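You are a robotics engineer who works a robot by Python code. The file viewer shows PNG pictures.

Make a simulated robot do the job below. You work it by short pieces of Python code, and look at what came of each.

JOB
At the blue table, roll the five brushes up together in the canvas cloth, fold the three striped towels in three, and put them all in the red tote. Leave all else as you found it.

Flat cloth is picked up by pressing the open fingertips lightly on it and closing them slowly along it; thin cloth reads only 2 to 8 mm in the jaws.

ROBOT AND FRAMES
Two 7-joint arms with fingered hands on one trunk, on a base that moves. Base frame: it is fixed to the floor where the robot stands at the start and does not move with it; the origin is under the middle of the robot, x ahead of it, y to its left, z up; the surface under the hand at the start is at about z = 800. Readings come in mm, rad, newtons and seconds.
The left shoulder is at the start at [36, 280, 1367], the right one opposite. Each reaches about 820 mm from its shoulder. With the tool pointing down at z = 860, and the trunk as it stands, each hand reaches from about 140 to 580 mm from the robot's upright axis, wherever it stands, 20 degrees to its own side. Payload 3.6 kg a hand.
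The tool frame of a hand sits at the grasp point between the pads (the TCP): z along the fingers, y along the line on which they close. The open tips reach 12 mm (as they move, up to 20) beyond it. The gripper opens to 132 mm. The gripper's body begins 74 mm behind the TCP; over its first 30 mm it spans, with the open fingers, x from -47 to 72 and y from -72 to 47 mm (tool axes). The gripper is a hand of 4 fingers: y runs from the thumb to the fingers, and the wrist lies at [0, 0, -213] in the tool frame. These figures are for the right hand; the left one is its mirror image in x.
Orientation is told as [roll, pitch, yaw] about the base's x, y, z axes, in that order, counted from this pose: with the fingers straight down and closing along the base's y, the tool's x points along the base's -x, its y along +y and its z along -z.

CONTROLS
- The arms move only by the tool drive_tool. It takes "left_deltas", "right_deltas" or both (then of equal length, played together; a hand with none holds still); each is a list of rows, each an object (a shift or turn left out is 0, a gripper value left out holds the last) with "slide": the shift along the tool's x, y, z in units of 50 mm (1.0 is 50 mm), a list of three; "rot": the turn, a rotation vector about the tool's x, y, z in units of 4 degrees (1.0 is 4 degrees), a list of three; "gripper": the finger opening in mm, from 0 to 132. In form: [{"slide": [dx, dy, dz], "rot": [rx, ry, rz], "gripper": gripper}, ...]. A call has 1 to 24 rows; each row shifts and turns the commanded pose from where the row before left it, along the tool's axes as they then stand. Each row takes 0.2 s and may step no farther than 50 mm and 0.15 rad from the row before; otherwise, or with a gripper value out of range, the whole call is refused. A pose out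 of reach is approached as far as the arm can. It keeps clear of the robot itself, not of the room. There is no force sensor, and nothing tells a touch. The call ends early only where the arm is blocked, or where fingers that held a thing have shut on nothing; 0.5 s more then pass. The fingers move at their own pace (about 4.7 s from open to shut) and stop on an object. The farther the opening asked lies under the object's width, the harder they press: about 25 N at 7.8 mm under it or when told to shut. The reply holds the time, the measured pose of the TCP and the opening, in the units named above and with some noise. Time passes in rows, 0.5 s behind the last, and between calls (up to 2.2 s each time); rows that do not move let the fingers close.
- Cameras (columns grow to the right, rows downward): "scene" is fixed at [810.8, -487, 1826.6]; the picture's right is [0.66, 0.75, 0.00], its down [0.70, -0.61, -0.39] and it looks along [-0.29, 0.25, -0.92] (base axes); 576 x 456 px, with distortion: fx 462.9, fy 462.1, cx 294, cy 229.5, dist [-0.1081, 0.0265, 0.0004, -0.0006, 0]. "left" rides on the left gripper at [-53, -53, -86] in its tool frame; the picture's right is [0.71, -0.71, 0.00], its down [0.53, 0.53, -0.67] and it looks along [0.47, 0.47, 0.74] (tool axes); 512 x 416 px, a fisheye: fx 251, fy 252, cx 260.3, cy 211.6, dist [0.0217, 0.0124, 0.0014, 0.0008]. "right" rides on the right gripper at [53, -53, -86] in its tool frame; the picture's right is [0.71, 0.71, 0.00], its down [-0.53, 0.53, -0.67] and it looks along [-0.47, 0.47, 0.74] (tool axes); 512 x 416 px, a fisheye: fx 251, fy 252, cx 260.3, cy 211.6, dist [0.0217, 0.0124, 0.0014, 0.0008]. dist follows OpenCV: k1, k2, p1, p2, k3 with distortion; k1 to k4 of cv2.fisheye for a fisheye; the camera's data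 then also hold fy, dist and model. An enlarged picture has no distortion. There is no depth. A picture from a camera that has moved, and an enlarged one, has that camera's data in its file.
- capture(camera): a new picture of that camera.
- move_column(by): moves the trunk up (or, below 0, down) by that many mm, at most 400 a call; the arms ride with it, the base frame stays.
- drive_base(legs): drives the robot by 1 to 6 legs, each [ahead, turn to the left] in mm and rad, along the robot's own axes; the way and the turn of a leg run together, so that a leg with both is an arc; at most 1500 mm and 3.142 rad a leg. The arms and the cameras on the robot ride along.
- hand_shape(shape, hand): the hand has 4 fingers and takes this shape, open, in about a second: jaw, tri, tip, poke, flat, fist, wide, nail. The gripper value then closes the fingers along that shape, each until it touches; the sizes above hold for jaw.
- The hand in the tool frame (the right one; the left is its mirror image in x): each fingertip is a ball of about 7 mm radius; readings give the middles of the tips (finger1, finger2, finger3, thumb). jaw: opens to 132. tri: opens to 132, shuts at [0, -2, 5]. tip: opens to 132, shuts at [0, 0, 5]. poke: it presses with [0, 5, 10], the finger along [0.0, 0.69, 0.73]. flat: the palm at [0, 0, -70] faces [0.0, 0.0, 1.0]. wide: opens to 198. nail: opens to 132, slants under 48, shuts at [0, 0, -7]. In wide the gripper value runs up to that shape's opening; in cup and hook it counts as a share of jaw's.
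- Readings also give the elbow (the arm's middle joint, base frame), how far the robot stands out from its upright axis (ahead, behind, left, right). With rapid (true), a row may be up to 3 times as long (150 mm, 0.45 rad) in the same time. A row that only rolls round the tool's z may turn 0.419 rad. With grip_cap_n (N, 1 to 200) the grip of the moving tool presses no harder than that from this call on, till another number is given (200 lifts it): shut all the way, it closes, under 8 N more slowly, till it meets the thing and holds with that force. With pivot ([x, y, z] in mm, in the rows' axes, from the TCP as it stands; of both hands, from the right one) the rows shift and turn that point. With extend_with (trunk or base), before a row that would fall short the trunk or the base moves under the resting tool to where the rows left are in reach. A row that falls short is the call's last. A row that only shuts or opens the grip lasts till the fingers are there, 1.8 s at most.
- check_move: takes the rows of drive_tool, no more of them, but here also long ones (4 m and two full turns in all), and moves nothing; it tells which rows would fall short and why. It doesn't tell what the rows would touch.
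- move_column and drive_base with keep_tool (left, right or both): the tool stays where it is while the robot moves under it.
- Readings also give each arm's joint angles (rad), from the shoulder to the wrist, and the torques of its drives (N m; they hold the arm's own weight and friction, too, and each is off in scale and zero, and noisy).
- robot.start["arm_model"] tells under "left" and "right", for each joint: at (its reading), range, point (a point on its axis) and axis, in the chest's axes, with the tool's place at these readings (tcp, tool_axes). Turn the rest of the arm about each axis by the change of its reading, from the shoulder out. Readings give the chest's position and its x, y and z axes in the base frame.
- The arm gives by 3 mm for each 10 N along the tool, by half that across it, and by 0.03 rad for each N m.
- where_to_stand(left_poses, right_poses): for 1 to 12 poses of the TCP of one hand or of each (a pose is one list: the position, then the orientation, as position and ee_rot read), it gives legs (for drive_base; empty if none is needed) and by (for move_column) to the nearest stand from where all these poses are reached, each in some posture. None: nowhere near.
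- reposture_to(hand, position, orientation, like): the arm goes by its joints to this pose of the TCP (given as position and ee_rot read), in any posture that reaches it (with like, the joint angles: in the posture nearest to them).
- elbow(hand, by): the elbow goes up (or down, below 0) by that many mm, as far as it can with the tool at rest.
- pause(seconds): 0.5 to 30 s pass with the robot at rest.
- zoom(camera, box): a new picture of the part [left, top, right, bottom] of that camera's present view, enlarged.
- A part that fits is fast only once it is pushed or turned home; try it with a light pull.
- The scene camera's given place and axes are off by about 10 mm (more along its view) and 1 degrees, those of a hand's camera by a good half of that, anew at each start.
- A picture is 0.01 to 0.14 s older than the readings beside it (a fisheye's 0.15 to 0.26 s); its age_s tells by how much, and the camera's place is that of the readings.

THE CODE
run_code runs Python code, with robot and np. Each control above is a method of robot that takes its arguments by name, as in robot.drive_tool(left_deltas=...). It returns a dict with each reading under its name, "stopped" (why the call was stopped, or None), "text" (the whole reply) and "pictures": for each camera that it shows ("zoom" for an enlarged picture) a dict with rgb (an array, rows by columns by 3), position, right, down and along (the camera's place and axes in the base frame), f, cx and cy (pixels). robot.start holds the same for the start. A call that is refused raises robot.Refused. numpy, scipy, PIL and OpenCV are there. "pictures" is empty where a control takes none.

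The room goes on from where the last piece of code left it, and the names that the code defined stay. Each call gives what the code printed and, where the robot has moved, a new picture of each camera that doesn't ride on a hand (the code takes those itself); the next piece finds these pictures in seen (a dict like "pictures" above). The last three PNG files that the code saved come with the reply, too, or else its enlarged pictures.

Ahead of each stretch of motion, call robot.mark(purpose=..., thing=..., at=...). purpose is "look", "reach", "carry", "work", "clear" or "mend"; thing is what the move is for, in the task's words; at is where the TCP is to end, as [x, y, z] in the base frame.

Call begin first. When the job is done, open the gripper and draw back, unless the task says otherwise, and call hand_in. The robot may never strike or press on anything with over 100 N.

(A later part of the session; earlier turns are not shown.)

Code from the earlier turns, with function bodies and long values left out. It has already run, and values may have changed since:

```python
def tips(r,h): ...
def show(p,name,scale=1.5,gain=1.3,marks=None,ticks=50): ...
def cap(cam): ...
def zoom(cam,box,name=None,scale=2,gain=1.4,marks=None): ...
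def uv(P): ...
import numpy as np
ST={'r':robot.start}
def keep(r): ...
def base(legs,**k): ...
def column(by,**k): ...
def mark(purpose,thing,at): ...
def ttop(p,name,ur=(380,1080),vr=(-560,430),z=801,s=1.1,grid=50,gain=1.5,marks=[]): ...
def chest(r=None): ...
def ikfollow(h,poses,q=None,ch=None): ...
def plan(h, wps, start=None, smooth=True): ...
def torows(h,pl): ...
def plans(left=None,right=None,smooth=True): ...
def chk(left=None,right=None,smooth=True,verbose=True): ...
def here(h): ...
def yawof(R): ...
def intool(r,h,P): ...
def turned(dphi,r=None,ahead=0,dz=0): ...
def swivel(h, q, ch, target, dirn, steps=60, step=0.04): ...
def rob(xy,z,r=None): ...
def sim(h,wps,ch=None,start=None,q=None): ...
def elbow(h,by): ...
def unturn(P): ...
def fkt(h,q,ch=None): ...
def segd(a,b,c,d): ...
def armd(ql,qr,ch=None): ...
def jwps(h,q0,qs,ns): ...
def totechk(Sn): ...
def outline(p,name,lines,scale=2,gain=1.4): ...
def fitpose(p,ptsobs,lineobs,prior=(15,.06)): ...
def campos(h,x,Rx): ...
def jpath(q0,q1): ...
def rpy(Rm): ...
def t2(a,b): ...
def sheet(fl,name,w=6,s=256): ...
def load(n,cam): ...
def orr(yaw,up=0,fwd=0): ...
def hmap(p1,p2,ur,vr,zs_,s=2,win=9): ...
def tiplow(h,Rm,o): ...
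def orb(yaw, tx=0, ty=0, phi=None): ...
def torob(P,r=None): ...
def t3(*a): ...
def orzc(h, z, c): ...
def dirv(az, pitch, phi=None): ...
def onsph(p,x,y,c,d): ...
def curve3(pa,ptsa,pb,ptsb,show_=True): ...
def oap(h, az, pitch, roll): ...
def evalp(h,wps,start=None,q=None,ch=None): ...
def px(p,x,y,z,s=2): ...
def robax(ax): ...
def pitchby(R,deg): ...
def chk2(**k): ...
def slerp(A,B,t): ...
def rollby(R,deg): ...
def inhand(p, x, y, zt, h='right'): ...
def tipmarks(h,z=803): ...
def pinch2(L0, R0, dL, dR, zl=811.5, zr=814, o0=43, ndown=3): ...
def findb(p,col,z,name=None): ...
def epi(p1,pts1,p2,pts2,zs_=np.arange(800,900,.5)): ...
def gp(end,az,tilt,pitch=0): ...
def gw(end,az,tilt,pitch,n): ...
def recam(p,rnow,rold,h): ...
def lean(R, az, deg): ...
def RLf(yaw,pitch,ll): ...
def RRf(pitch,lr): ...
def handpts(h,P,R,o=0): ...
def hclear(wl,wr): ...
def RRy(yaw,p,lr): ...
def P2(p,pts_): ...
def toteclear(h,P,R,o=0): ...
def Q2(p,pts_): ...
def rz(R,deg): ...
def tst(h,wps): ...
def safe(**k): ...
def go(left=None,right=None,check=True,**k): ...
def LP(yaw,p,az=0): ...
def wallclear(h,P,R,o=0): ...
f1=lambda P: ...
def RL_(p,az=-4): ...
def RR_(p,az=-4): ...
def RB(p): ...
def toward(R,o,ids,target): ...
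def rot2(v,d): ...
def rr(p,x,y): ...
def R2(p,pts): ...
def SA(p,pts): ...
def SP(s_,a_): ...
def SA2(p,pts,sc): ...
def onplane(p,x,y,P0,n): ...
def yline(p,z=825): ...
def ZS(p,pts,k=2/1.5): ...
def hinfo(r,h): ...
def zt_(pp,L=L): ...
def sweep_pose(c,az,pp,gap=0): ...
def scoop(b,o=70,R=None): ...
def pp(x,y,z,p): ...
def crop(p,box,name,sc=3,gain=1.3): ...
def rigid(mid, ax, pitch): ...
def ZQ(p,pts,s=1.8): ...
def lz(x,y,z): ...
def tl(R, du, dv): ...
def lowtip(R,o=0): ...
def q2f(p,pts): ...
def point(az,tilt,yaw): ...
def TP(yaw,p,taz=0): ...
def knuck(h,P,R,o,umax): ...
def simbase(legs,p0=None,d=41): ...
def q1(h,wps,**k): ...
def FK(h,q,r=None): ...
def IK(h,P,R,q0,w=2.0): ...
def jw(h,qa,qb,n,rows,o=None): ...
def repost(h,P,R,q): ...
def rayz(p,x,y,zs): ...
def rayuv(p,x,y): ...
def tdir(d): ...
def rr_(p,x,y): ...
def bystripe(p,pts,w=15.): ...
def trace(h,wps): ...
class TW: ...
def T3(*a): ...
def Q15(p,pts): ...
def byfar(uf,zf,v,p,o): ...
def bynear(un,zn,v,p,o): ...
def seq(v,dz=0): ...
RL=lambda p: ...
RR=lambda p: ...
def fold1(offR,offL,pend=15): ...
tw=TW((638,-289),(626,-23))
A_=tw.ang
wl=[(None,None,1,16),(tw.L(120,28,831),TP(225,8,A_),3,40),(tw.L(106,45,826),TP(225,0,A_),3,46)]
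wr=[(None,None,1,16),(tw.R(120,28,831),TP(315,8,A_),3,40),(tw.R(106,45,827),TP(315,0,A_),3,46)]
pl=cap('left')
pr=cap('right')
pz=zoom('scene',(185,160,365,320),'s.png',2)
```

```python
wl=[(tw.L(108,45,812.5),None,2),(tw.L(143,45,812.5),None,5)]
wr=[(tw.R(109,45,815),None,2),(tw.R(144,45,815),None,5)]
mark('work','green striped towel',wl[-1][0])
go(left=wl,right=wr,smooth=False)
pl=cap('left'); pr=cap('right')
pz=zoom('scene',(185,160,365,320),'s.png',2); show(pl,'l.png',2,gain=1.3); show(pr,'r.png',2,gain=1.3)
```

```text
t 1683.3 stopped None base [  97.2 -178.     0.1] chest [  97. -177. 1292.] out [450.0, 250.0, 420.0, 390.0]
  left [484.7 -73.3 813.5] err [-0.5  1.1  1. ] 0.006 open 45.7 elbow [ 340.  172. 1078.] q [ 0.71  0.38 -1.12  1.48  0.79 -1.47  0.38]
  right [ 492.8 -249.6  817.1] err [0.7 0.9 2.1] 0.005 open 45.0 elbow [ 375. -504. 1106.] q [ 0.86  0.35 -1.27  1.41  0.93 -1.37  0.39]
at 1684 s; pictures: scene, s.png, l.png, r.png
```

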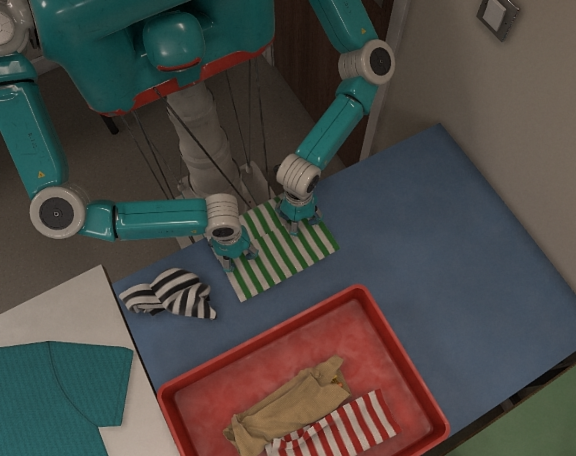

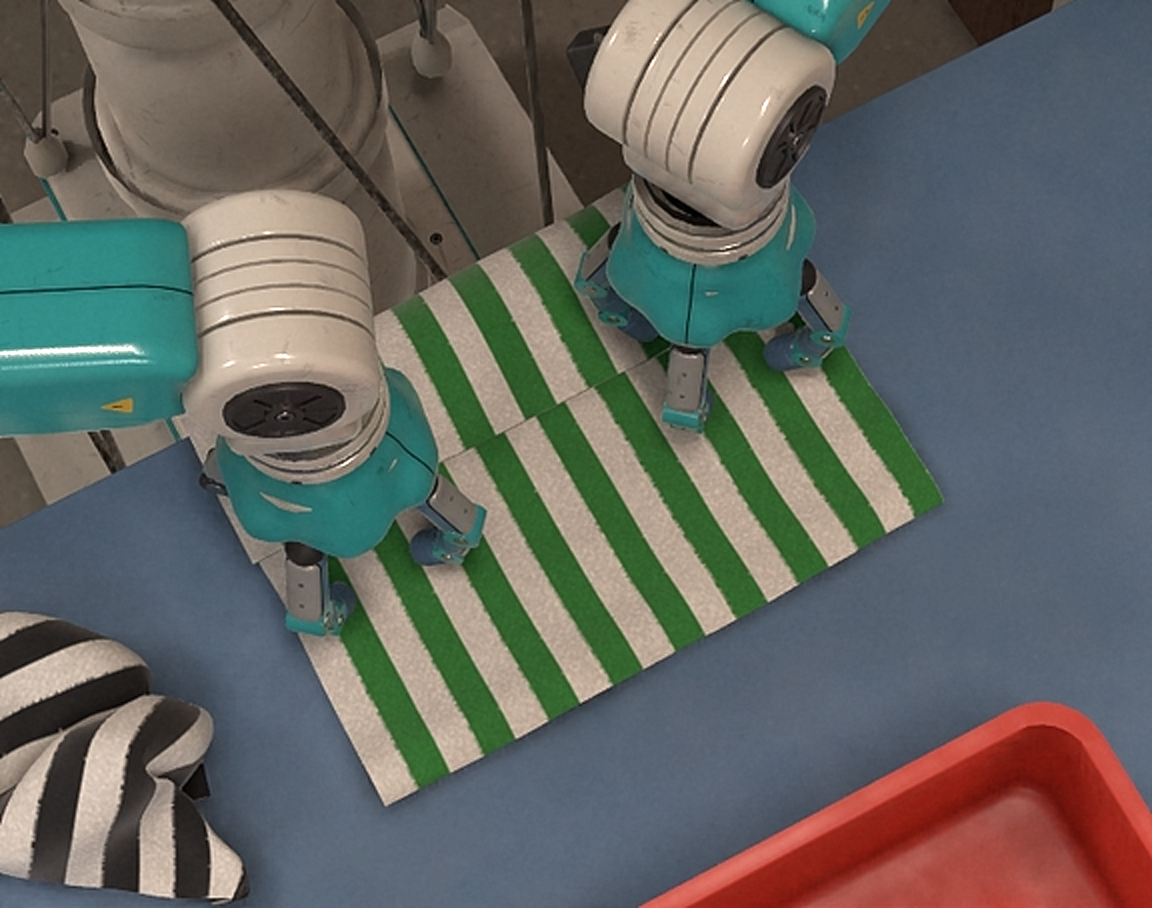

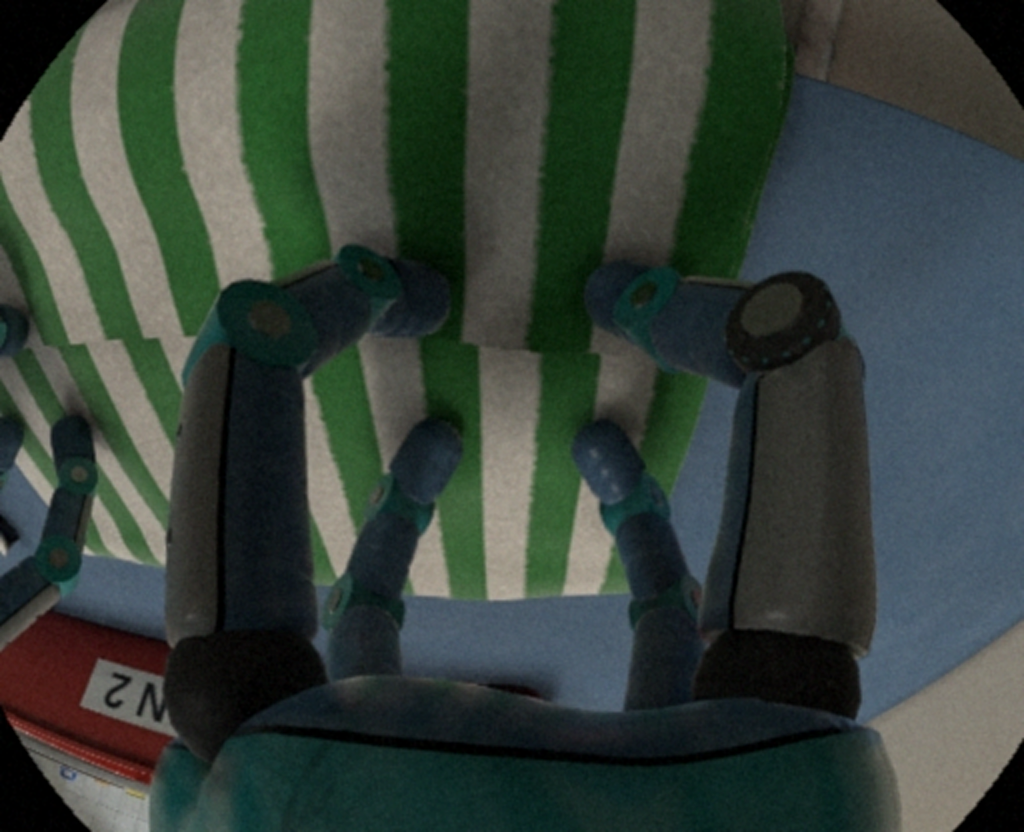

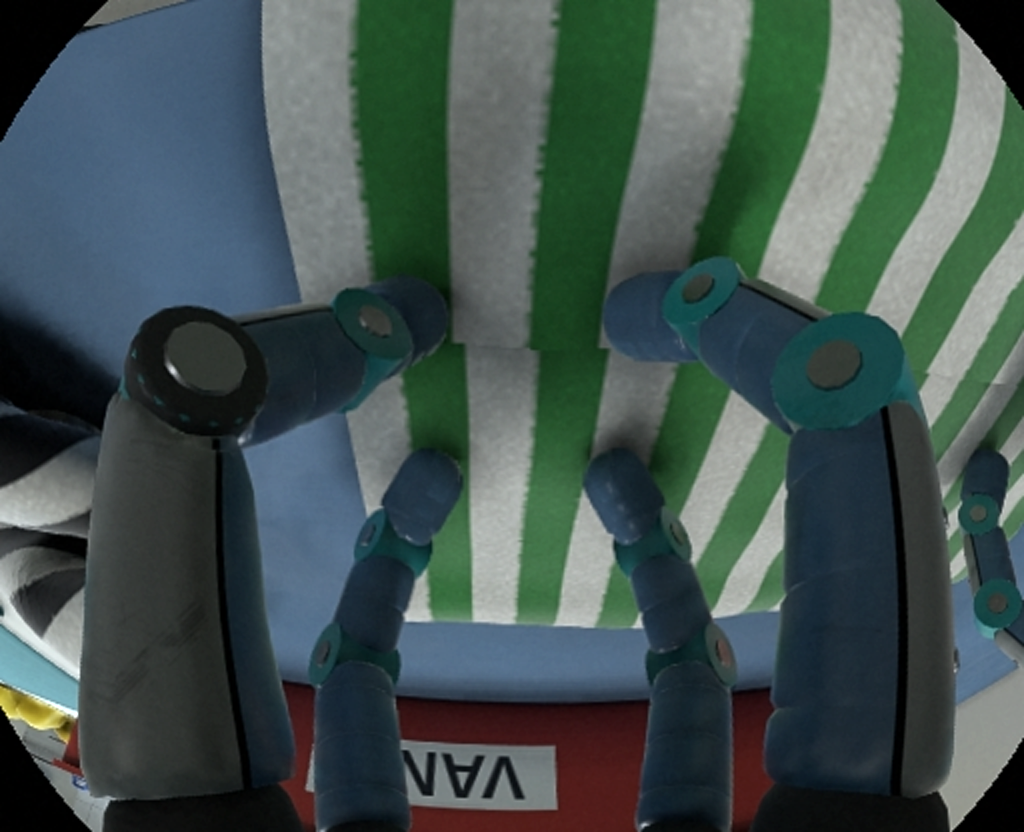

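```python
for n,p_,pts in (('edge',pz,[(254,564,806),(490,438,806),(660,352,806)]),('apex',pz,[(390,309,805),(475,265,805),(535,235,805),(600,197,805)]),('far',pz,[(386,805,804),(943,500,804)]),('tableedge',pz,[(100,477,801),(180,441,801),(900,86,801)]),('tableL',pl,[(795,75,801),(1000,150,801)]),('tableR',pr,[(90,28,801),(180,0,801)])):
    q_=Q2(p_,pts); print(n,q_,[tw.loc(a) for a in q_])
pz2=zoom('scene',(240,180,300,230),'s.png',2)
```

```text
edge [(483, -292), (480, -179), (480, -96)] [(155, 4), (153, 117), (149, 200)]
apex [(405, -190), (404, -148), (403, -118), (401, -84)] [(228, 109), (227, 151), (227, 181), (228, 215)]
far [(602, -289), (598, -23)] [(36, 2), (28, 268)]
tableedge [(414, -334), (415, -297), (415, 64)] [(226, -35), (223, 2), (207, 363)]
tableL [(414, -22), (414, 38)] [(212, 277), (209, 337)]
tableR [(415, -332), (415, -311)] [(225, -33), (224, -12)]
at 1684 s; pictures: s.png
```

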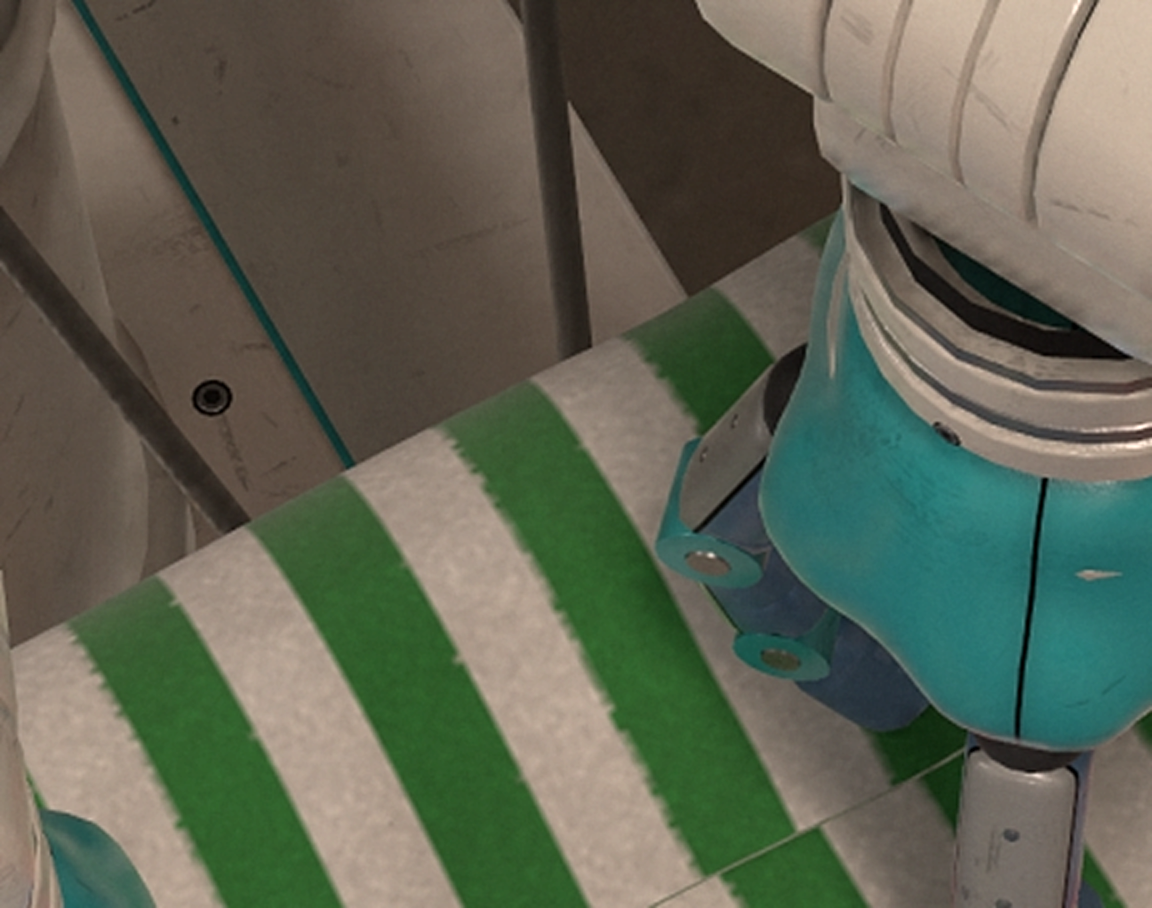

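```python
vL,vR=-74,-248
wl=[((470,vL,838),TP(225,-8,1),3,70),(byfar(412,838,vL,-38,90),TP(225,-38,0),6,90)]
wr=[((476,vR,840),TP(315,-8,1),3,70),(byfar(412,840,vR,-38,90),TP(315,-38,0),6,90)]
trace('left',wl);trace('right',wr)
mark('reach','green striped towel',(408,vL,812))
go(left=wl,right=wr)
pl=cap('left'); pr=cap('right')
pz=zoom('scene',(185,160,365,320),'s.png',2); show(pl,'l.png',2,gain=1.6); show(pr,'r.png',2,gain=1.6)
print([np.round(uv(t)) for t in tips(ST['r'],'left')],[np.round(uv(t)) for t in tips(ST['r'],'right')])
```

```text
left (470, -74, 838) q [ 0.68  0.44 -1.16  1.71  0.65 -1.5   0.49] elb [ 331.  192. 1077.]
left (np.float64(380.0), -74, np.float64(819.3)) q [ 0.44  0.47 -1.53  1.98 -0.23 -1.56  0.87] elb [ 254.  212. 1032.]
vmax 213 err 0.0
right (476, -248, 840) q [ 0.84  0.41 -1.31  1.64  0.76 -1.42  0.59] elb [ 370. -522. 1105.]
right (np.float64(380.0), -248, np.float64(821.3)) q [ 0.62  0.37 -1.69  1.92 -0.1  -1.63  1.07] elb [ 308. -525. 1049.]
vmax -511 err 0.0
t 1685.9 stopped None base [  97.2 -178.     0.1] chest [  97. -177. 1292.] out [330.0, 250.0, 450.0, 410.0]
  left [379.4 -72.9 819.4] err [-0.6  1.1  0.1] 0.006 open 88.4 elbow [ 255.  212. 1032.] q [ 0.44  0.47 -1.53  1.99 -0.23 -1.57  0.87]
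  right [ 379.6 -246.7  822. ] err [-0.4  1.3  0.7] 0.005 open 88.9 elbow [ 311. -524. 1050.] q [ 0.63  0.36 -1.69  1.93 -0.09 -1.64  1.08]
[array([ 355., -109.,  793.]), array([ 411., -110.,  838.]), array([411., -35., 838.]), array([354., -37., 793.])] [array([ 354., -210.,  795.]), array([ 411., -211.,  840.]), array([ 412., -284.,  841.]), array([ 354., -283.,  796.])]
at 1686 s; pictures: scene, s.png, l.png, r.png
```

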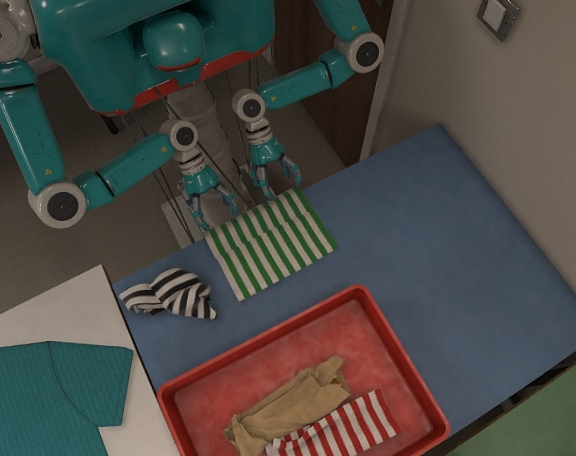

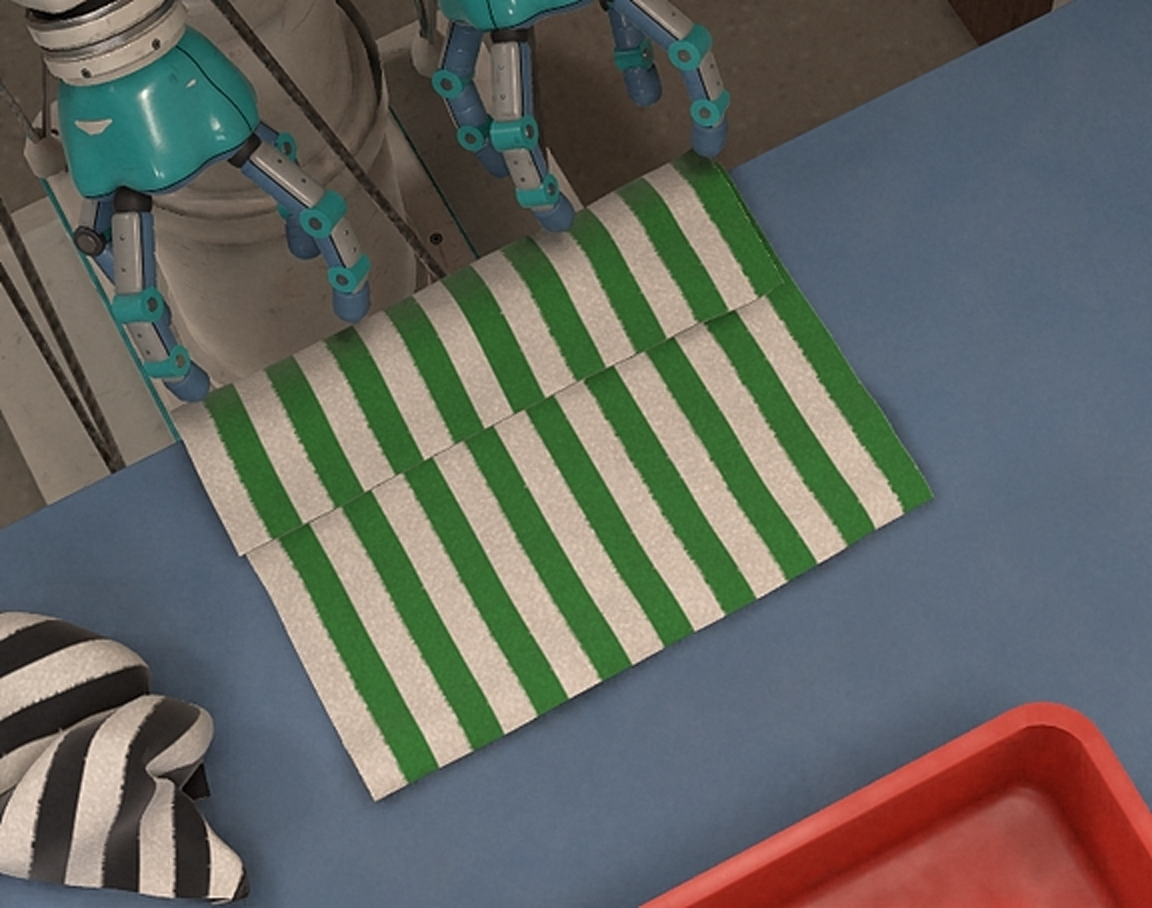

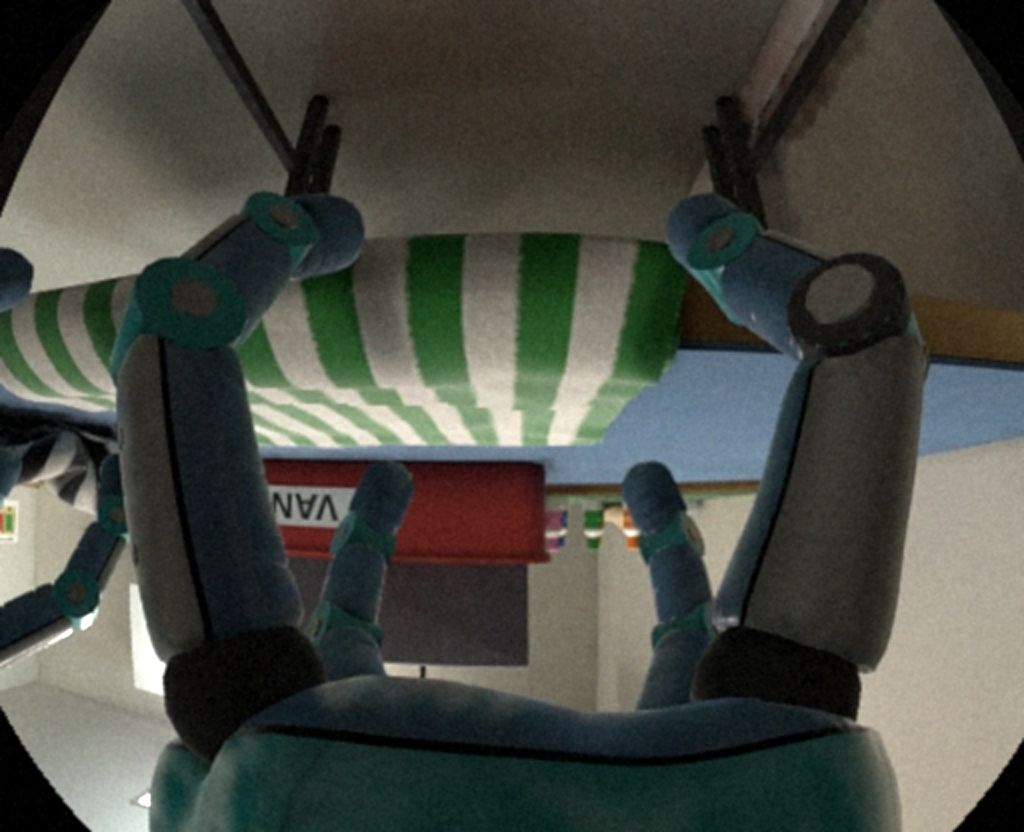

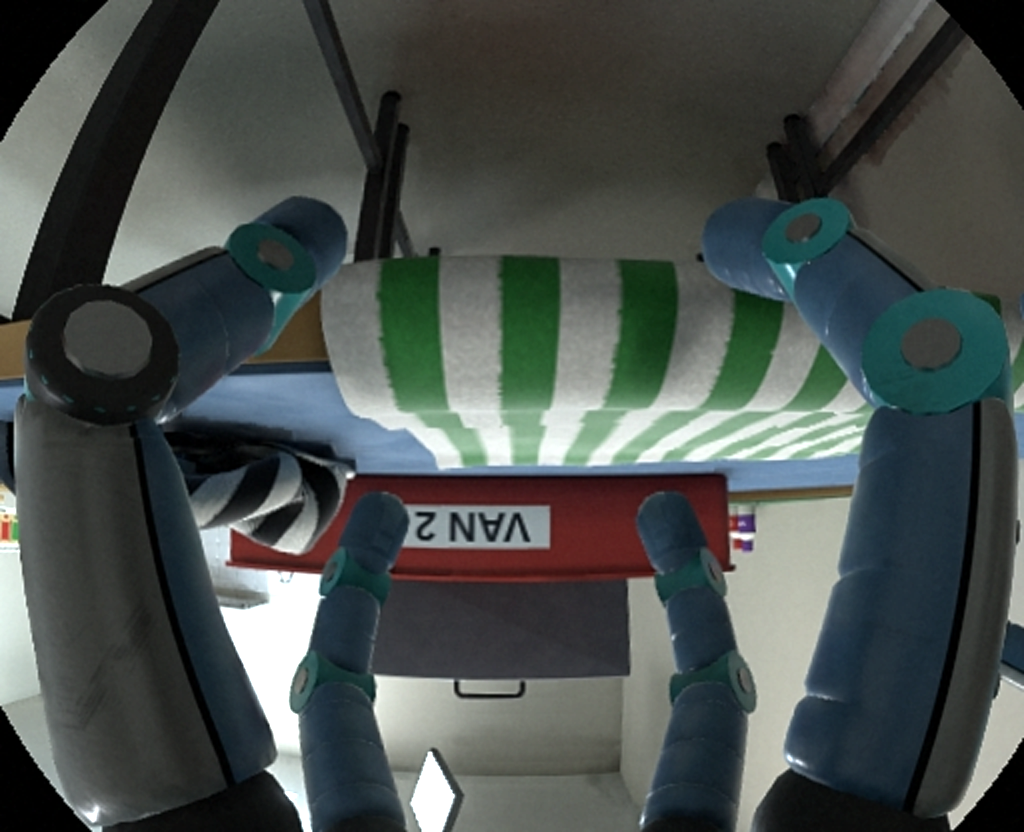

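```python
o_,ds=bystripe(pl,[(410,250),(465,246),(521,246),(580,247),(637,252)],14.8)
for y in (233,280,340,385):
    o,d=rr_(pl,500,y); print(y,[np.round(o+d*D).tolist() for D in (125,135,145)])
o_,ds=bystripe(pr,[(380,275),(439,270),(500,268),(560,270),(620,274),(676,276)],14.8)
for y in (257,300,360,412):
    o,d=rr_(pr,500,y); print(y,[np.round(o+d*D).tolist() for D in (125,135,145)])
for p_,x,y in ((pl,700,290),(pl,700,347),(pr,300,305),(pr,300,372)):
    o,d=rr_(p_,x,y); print('table',np.round(o+d*(414-o[0])/d[0]))
print(Q2(pz,[(240,555,806),(780,285,806),(375,800,804),(934,495,804)]))
```

```text
dist [138. 136. 129. 133.]
233 [[380.0, -76.0, 779.0], [389.0, -76.0, 774.0], [397.0, -77.0, 768.0]]
280 [[386.0, -76.0, 789.0], [395.0, -76.0, 785.0], [404.0, -77.0, 780.0]]
340 [[392.0, -76.0, 803.0], [401.0, -76.0, 799.0], [411.0, -77.0, 796.0]]
385 [[395.0, -76.0, 813.0], [405.0, -76.0, 811.0], [414.0, -77.0, 808.0]]
dist [128. 124. 126. 126. 136.]
257 [[396.0, -252.0, 778.0], [405.0, -253.0, 773.0], [413.0, -253.0, 768.0]]
300 [[400.0, -252.0, 787.0], [410.0, -253.0, 783.0], [419.0, -253.0, 779.0]]
360 [[406.0, -252.0, 801.0], [415.0, -253.0, 798.0], [425.0, -253.0, 795.0]]
412 [[409.0, -252.0, 814.0], [419.0, -253.0, 812.0], [428.0, -253.0, 810.0]]
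table [414. -14. 777.]
table [414. -16. 796.]
table [ 414. -312.  781.]
table [ 414. -309.  801.]
[(477, -296), (477, -35), (598, -292), (594, -26)]
at 1686 s; pictures: none, as the robot has not moved
```

```python
def scoop(v,Y,N,p=-46):
    ns=[3,3,7,6,4]; os_=[100,100,60,25,4]
    return [(bynear(u_,z_,v,p,o),TP(Y,p,0),n,o) for (u_,z_),n,o in zip(N,ns,os_)]
wl=scoop(-72,225,[(360,758),(399,759),(397,784),(393,803),(392,812)])
wr=scoop(-254,315,[(362,762),(403,762),(402,786),(400,804),(400,813)])
trace('left',wl);trace('right',wr)
go(left=wl[:2],right=wr[:2])
pl=cap('left'); pr=cap('right'); show(pl,'l.png',2,gain=1.6); show(pr,'r.png',2,gain=1.6)
print([np.round(uv(t)) for t in tips(ST['r'],'left')],[np.round(uv(t)) for t in tips(ST['r'],'right')])
```

```text
left (np.float64(384.4), -72, np.float64(790.5)) q [ 0.4   0.44 -1.6   1.83 -0.43 -1.48  0.98] elb [ 241.  205. 1023.]
left (np.float64(423.4), -72, np.float64(791.5)) q [ 0.46  0.44 -1.55  1.78 -0.36 -1.42  0.96] elb [ 260.  202. 1031.]
left (np.float64(411.6), -72, np.float64(806.3)) q [ 0.45  0.45 -1.56  1.85 -0.37 -1.48  0.94] elb [ 258.  207. 1031.]
left (np.float64(399.0), -72, np.float64(816.4)) q [ 0.44  0.46 -1.57  1.91 -0.38 -1.52  0.93] elb [ 254.  210. 1030.]
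left (np.float64(392.8), -72, np.float64(820.0)) q [ 0.43  0.46 -1.58  1.93 -0.39 -1.54  0.93] elb [ 251.  211. 1030.]
vmax 211 err 0.0
right (np.float64(386.4), -254, np.float64(794.5)) q [ 0.59  0.34 -1.78  1.79 -0.28 -1.59  1.16] elb [ 297. -519. 1040.]
right (np.float64(427.4), -254, np.float64(794.5)) q [ 0.65  0.35 -1.73  1.73 -0.22 -1.51  1.14] elb [ 314. -519. 1051.]
right (np.float64(416.6), -254, np.float64(808.3)) q [ 0.64  0.36 -1.73  1.8  -0.22 -1.56  1.13] elb [ 314. -523. 1052.]
right (np.float64(406.0), -254, np.float64(817.4)) q [ 0.64  0.36 -1.74  1.85 -0.23 -1.61  1.13] elb [ 312. -524. 1051.]
right (np.float64(400.8), -254, np.float64(821.0)) q [ 0.64  0.36 -1.74  1.87 -0.23 -1.63  1.12] elb [ 311. -524. 1050.]
vmax -519 err 0.0
t 1687.8 stopped None base [  97.1 -178.     0.1] chest [  96. -177. 1293.] out [370.0, 250.0, 440.0, 410.0]
  left [422.3 -70.8 791.7] err [-1.1  1.2  0.2] 0.006 open 97.9 elbow [ 261.  204. 1032.] q [ 0.46  0.44 -1.56  1.78 -0.36 -1.42  0.96]
  right [ 427.4 -253.9  794.7] err [0.  0.1 0.2] 0.005 open 98.3 elbow [ 314. -519. 1051.] q [ 0.64  0.35 -1.72  1.73 -0.21 -1.51  1.14]
[array([ 398., -110.,  760.]), array([ 453., -110.,  816.]), array([453., -31., 817.]), array([400., -31., 760.])] [array([ 404., -215.,  763.]), array([ 459., -214.,  819.]), array([ 459., -293.,  819.]), array([ 403., -295.,  762.])]
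at 1688 s; pictures: scene, l.png, r.png
```

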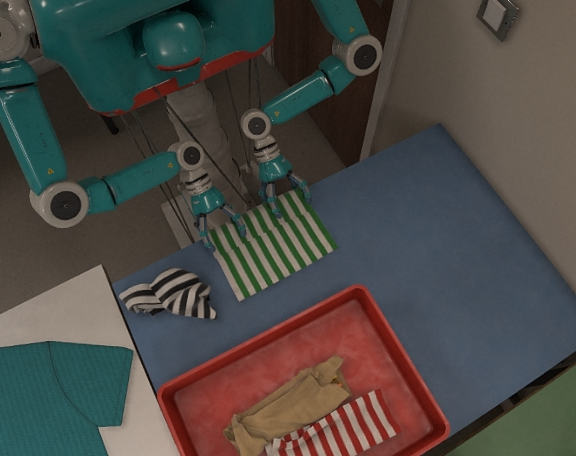

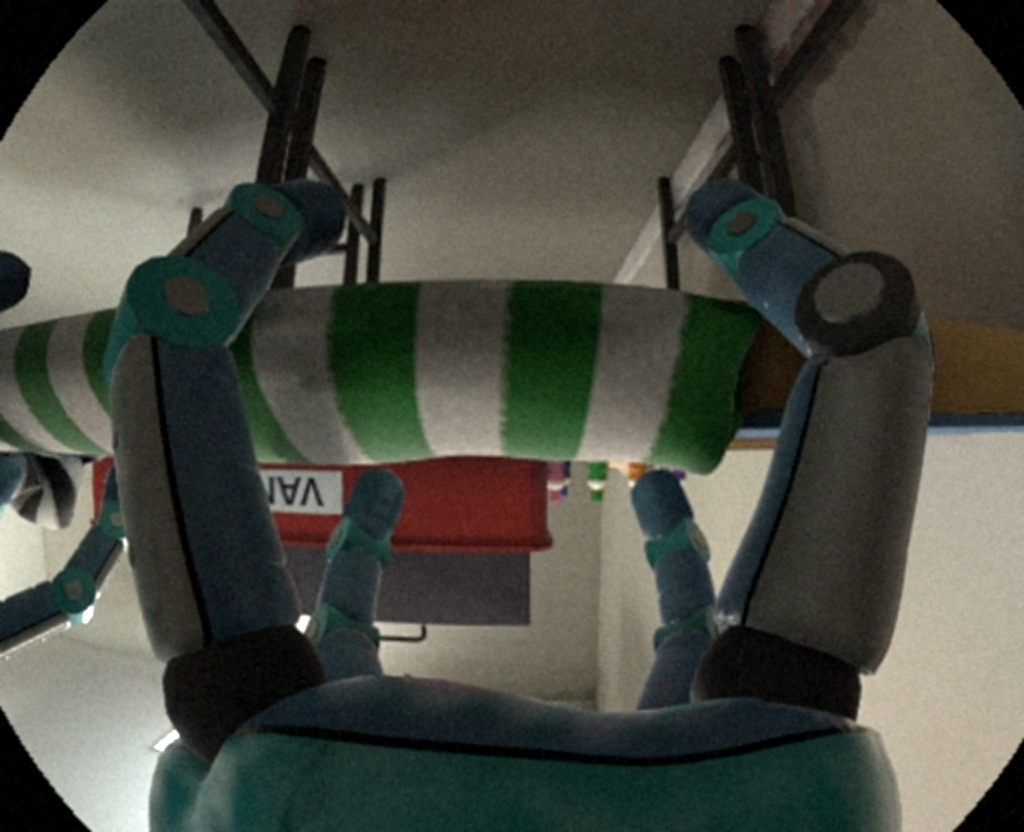

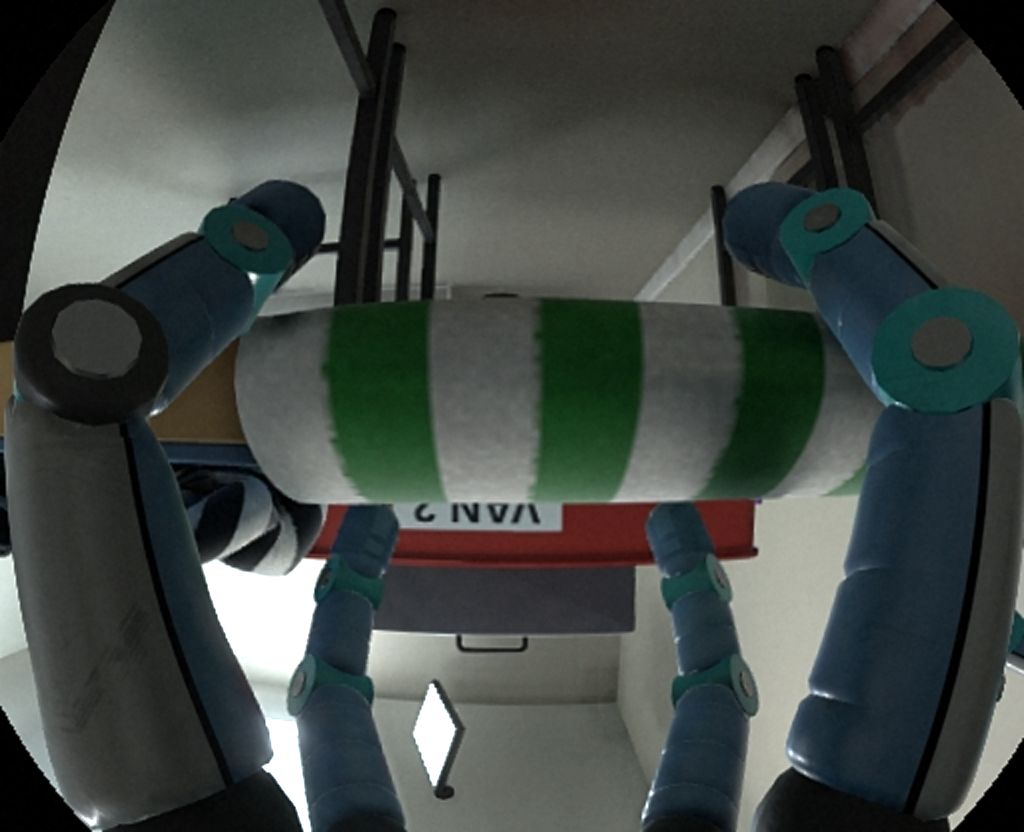

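```python
o_,ds=bystripe(pl,[(332,300),(419,298),(510,298),(602,300),(688,308)],14.8)
for y in (281,340,400,458):
    o,d=rr_(pl,500,y); print(y,[np.round(o+d*D).tolist() for D in (80,88,96)])
o_,ds=bystripe(pr,[(327,325),(430,318),(539,316),(641,319),(738,325)],14.8)
for y in (298,360,430,502):
    o,d=rr_(pr,500,y); print(y,[np.round(o+d*D).tolist() for D in (72,80,88)])
```

```text
dist [87. 83. 82. 87.]
281 [[390.0, -72.0, 777.0], [398.0, -72.0, 774.0], [406.0, -73.0, 772.0]]
340 [[393.0, -72.0, 786.0], [401.0, -72.0, 784.0], [408.0, -73.0, 782.0]]
400 [[394.0, -72.0, 795.0], [402.0, -72.0, 794.0], [410.0, -73.0, 794.0]]
458 [[394.0, -72.0, 804.0], [402.0, -72.0, 804.0], [410.0, -73.0, 805.0]]
dist [73. 69. 74. 78.]
298 [[402.0, -258.0, 777.0], [409.0, -258.0, 775.0], [417.0, -258.0, 773.0]]
360 [[404.0, -258.0, 786.0], [411.0, -258.0, 785.0], [419.0, -258.0, 783.0]]
430 [[404.0, -258.0, 796.0], [412.0, -258.0, 796.0], [420.0, -258.0, 795.0]]
502 [[404.0, -257.0, 806.0], [412.0, -258.0, 807.0], [420.0, -258.0, 808.0]]
at 1688 s; pictures: none, as the robot has not moved
```

```python
def sc2(v,Y,N,p=-46): return [(bynear(u_,z_,v,p,o),TP(Y,p,0),n,o) for (u_,z_,o,n) in N]
wl=sc2(-72,225,[(406,763,96,2),(406,773,82,3),(403,790,54,5)])
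wr=sc2(-254,315,[(412,764,96,2),(410,773,82,3),(406,790,54,5)])
go(left=wl,right=wr)
pl=cap('left'); pr=cap('right'); show(pl,'l.png',2,gain=1.6); show(pr,'r.png',2,gain=1.6)
pz=zoom('scene',(185,160,365,320),'s.png',2)
print([np.round(uv(t)) for t in tips(ST['r'],'left')],[np.round(uv(t)) for t in tips(ST['r'],'right')])
```

```text
t 1691.0 stopped None base [  97.2 -178.     0.1] chest [  96. -177. 1293.] out [350.0, 250.0, 440.0, 410.0]
  left [413.9 -70.7 810.6] err [-2.2  1.3 -0.2] 0.005 open 44.5 elbow [ 259.  210. 1033.] q [ 0.45  0.46 -1.55  1.87 -0.36 -1.48  0.92]
  right [ 418.5 -253.8  810.4] err [-0.6  0.2 -0.4] 0.005 open 45.0 elbow [ 313. -524. 1052.] q [ 0.64  0.37 -1.72  1.81 -0.22 -1.56  1.12]
[array([402., -91., 794.]), array([431., -90., 822.]), array([430., -52., 820.]), array([403., -50., 793.])] [array([ 408., -233.,  792.]), array([ 436., -234.,  821.]), array([ 436., -274.,  822.]), array([ 408., -273.,  794.])]
at 1691 s; pictures: scene, l.png, r.png, s.png
```

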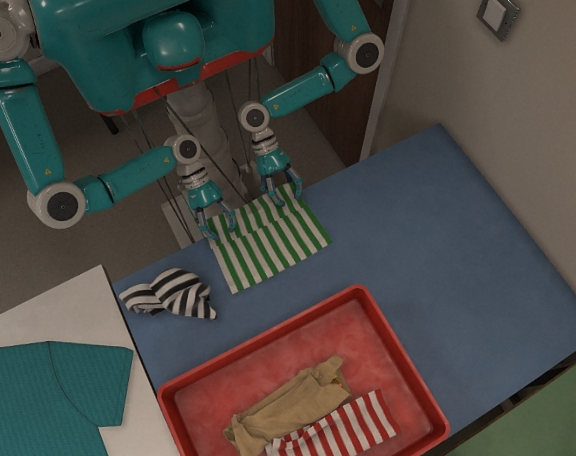

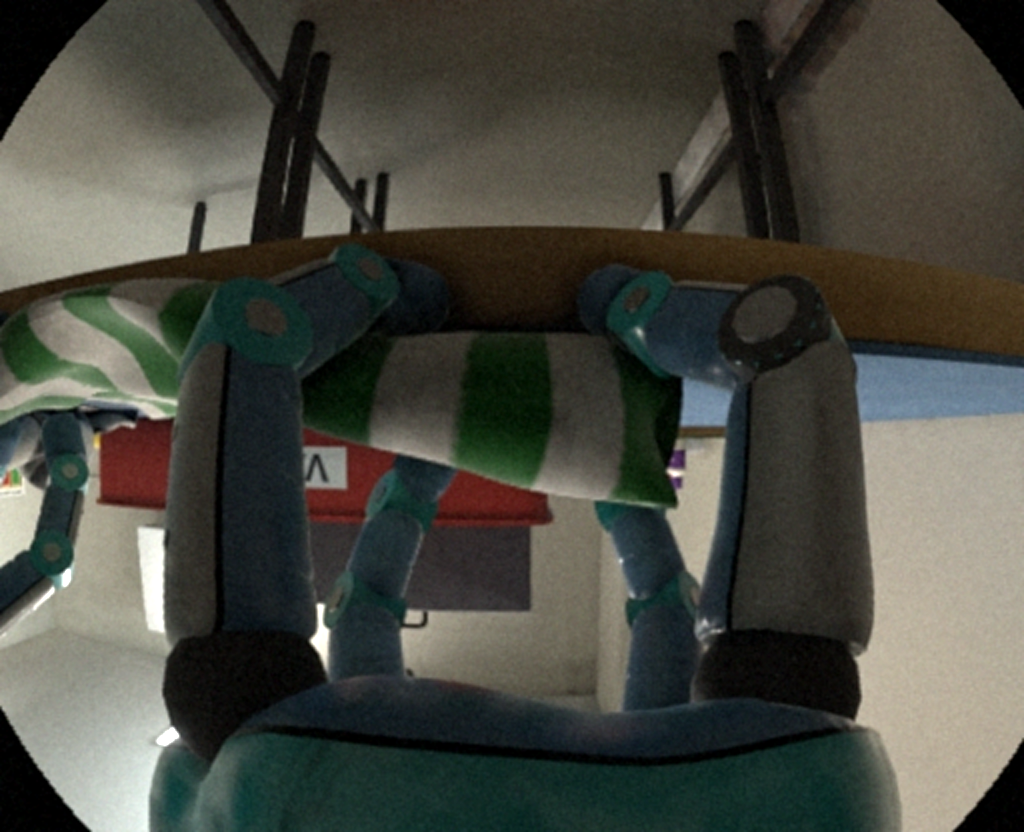

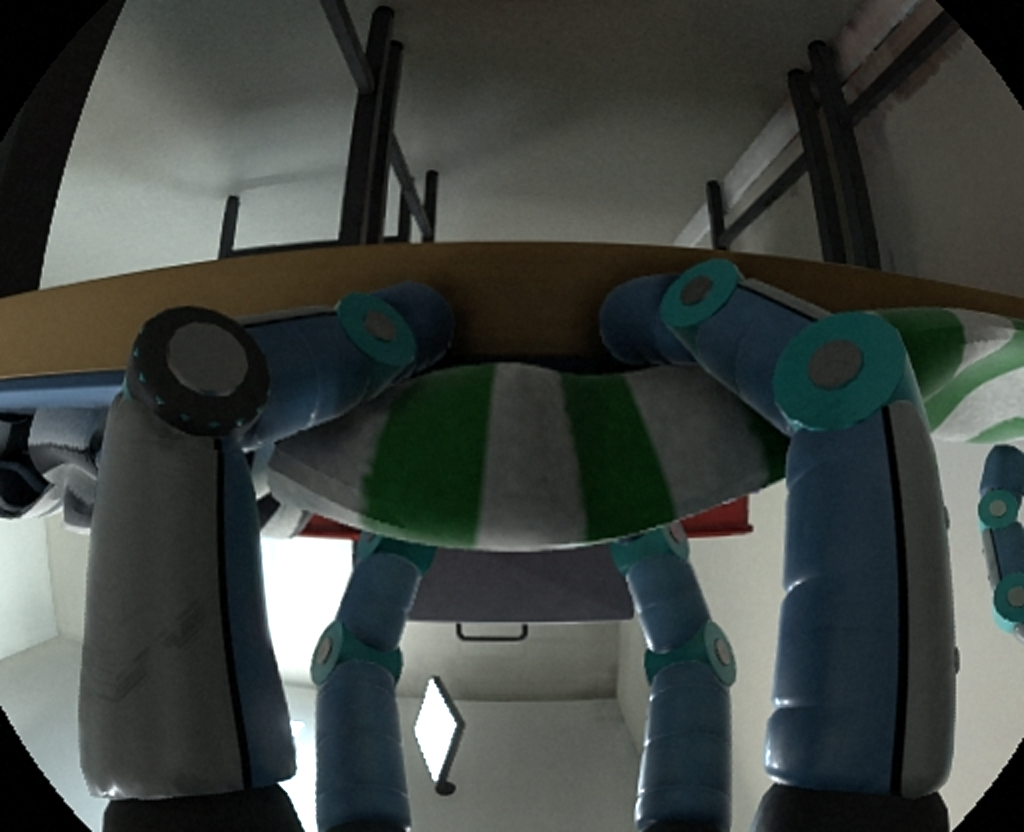

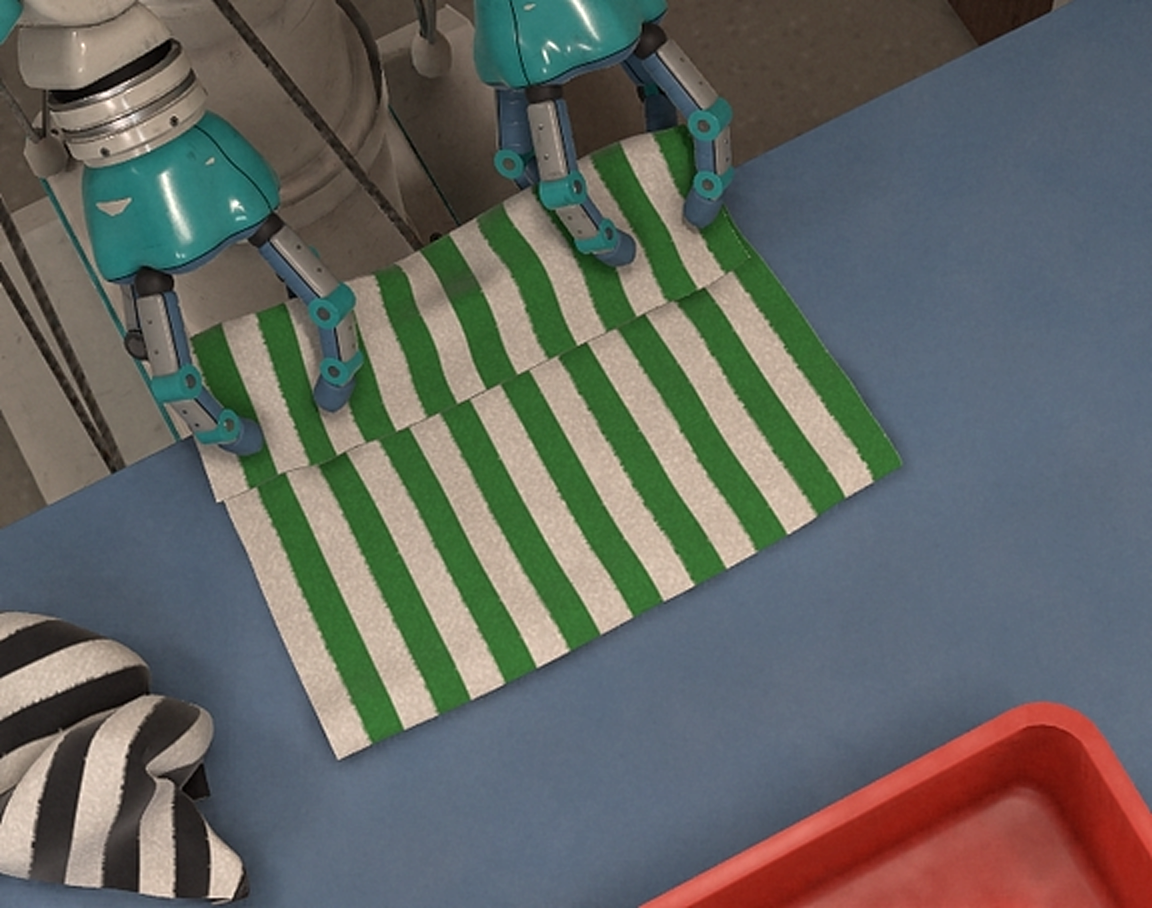

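```python
wl=sc2(-72,225,[(399,804,24,4),(395,812,4,4)])+[(None,None,1,0)]
wr=sc2(-254,315,[(402,804,24,4),(398,812,4,4)])+[(None,None,1,0)]
go(left=wl,right=wr,grip_cap_n=14)
pl=cap('left'); pr=cap('right'); show(pl,'l.png',2,gain=1.6); show(pr,'r.png',2,gain=1.6)
pz=zoom('scene',(185,160,365,320),'s.png',2)
print([np.round(uv(t)) for t in tips(ST['r'],'left')],[np.round(uv(t)) for t in tips(ST['r'],'right')])
```

```text
t 1694.2 stopped None base [  97.2 -178.     0.1] chest [  97. -177. 1292.] out [320.0, 250.0, 450.0, 410.0]
  left [395.  -70.5 819.8] err [-0.8  1.5 -0.2] 0.004 open 13.1 elbow [ 249.  213. 1029.] q [ 0.42  0.47 -1.57  1.93 -0.4  -1.54  0.92]
  right [ 398.6 -253.   820.3] err [-0.2  1.   0.3] 0.004 open 16.4 elbow [ 311. -523. 1050.] q [ 0.63  0.36 -1.74  1.87 -0.23 -1.64  1.13]
[array([392., -78., 812.]), array([401., -77., 822.]), array([402., -64., 822.]), array([392., -63., 811.])] [array([ 397., -246.,  813.]), array([ 406., -246.,  824.]), array([ 404., -259.,  823.]), array([ 395., -261.,  813.])]
at 1696 s; pictures: scene, l.png, r.png, s.png
```

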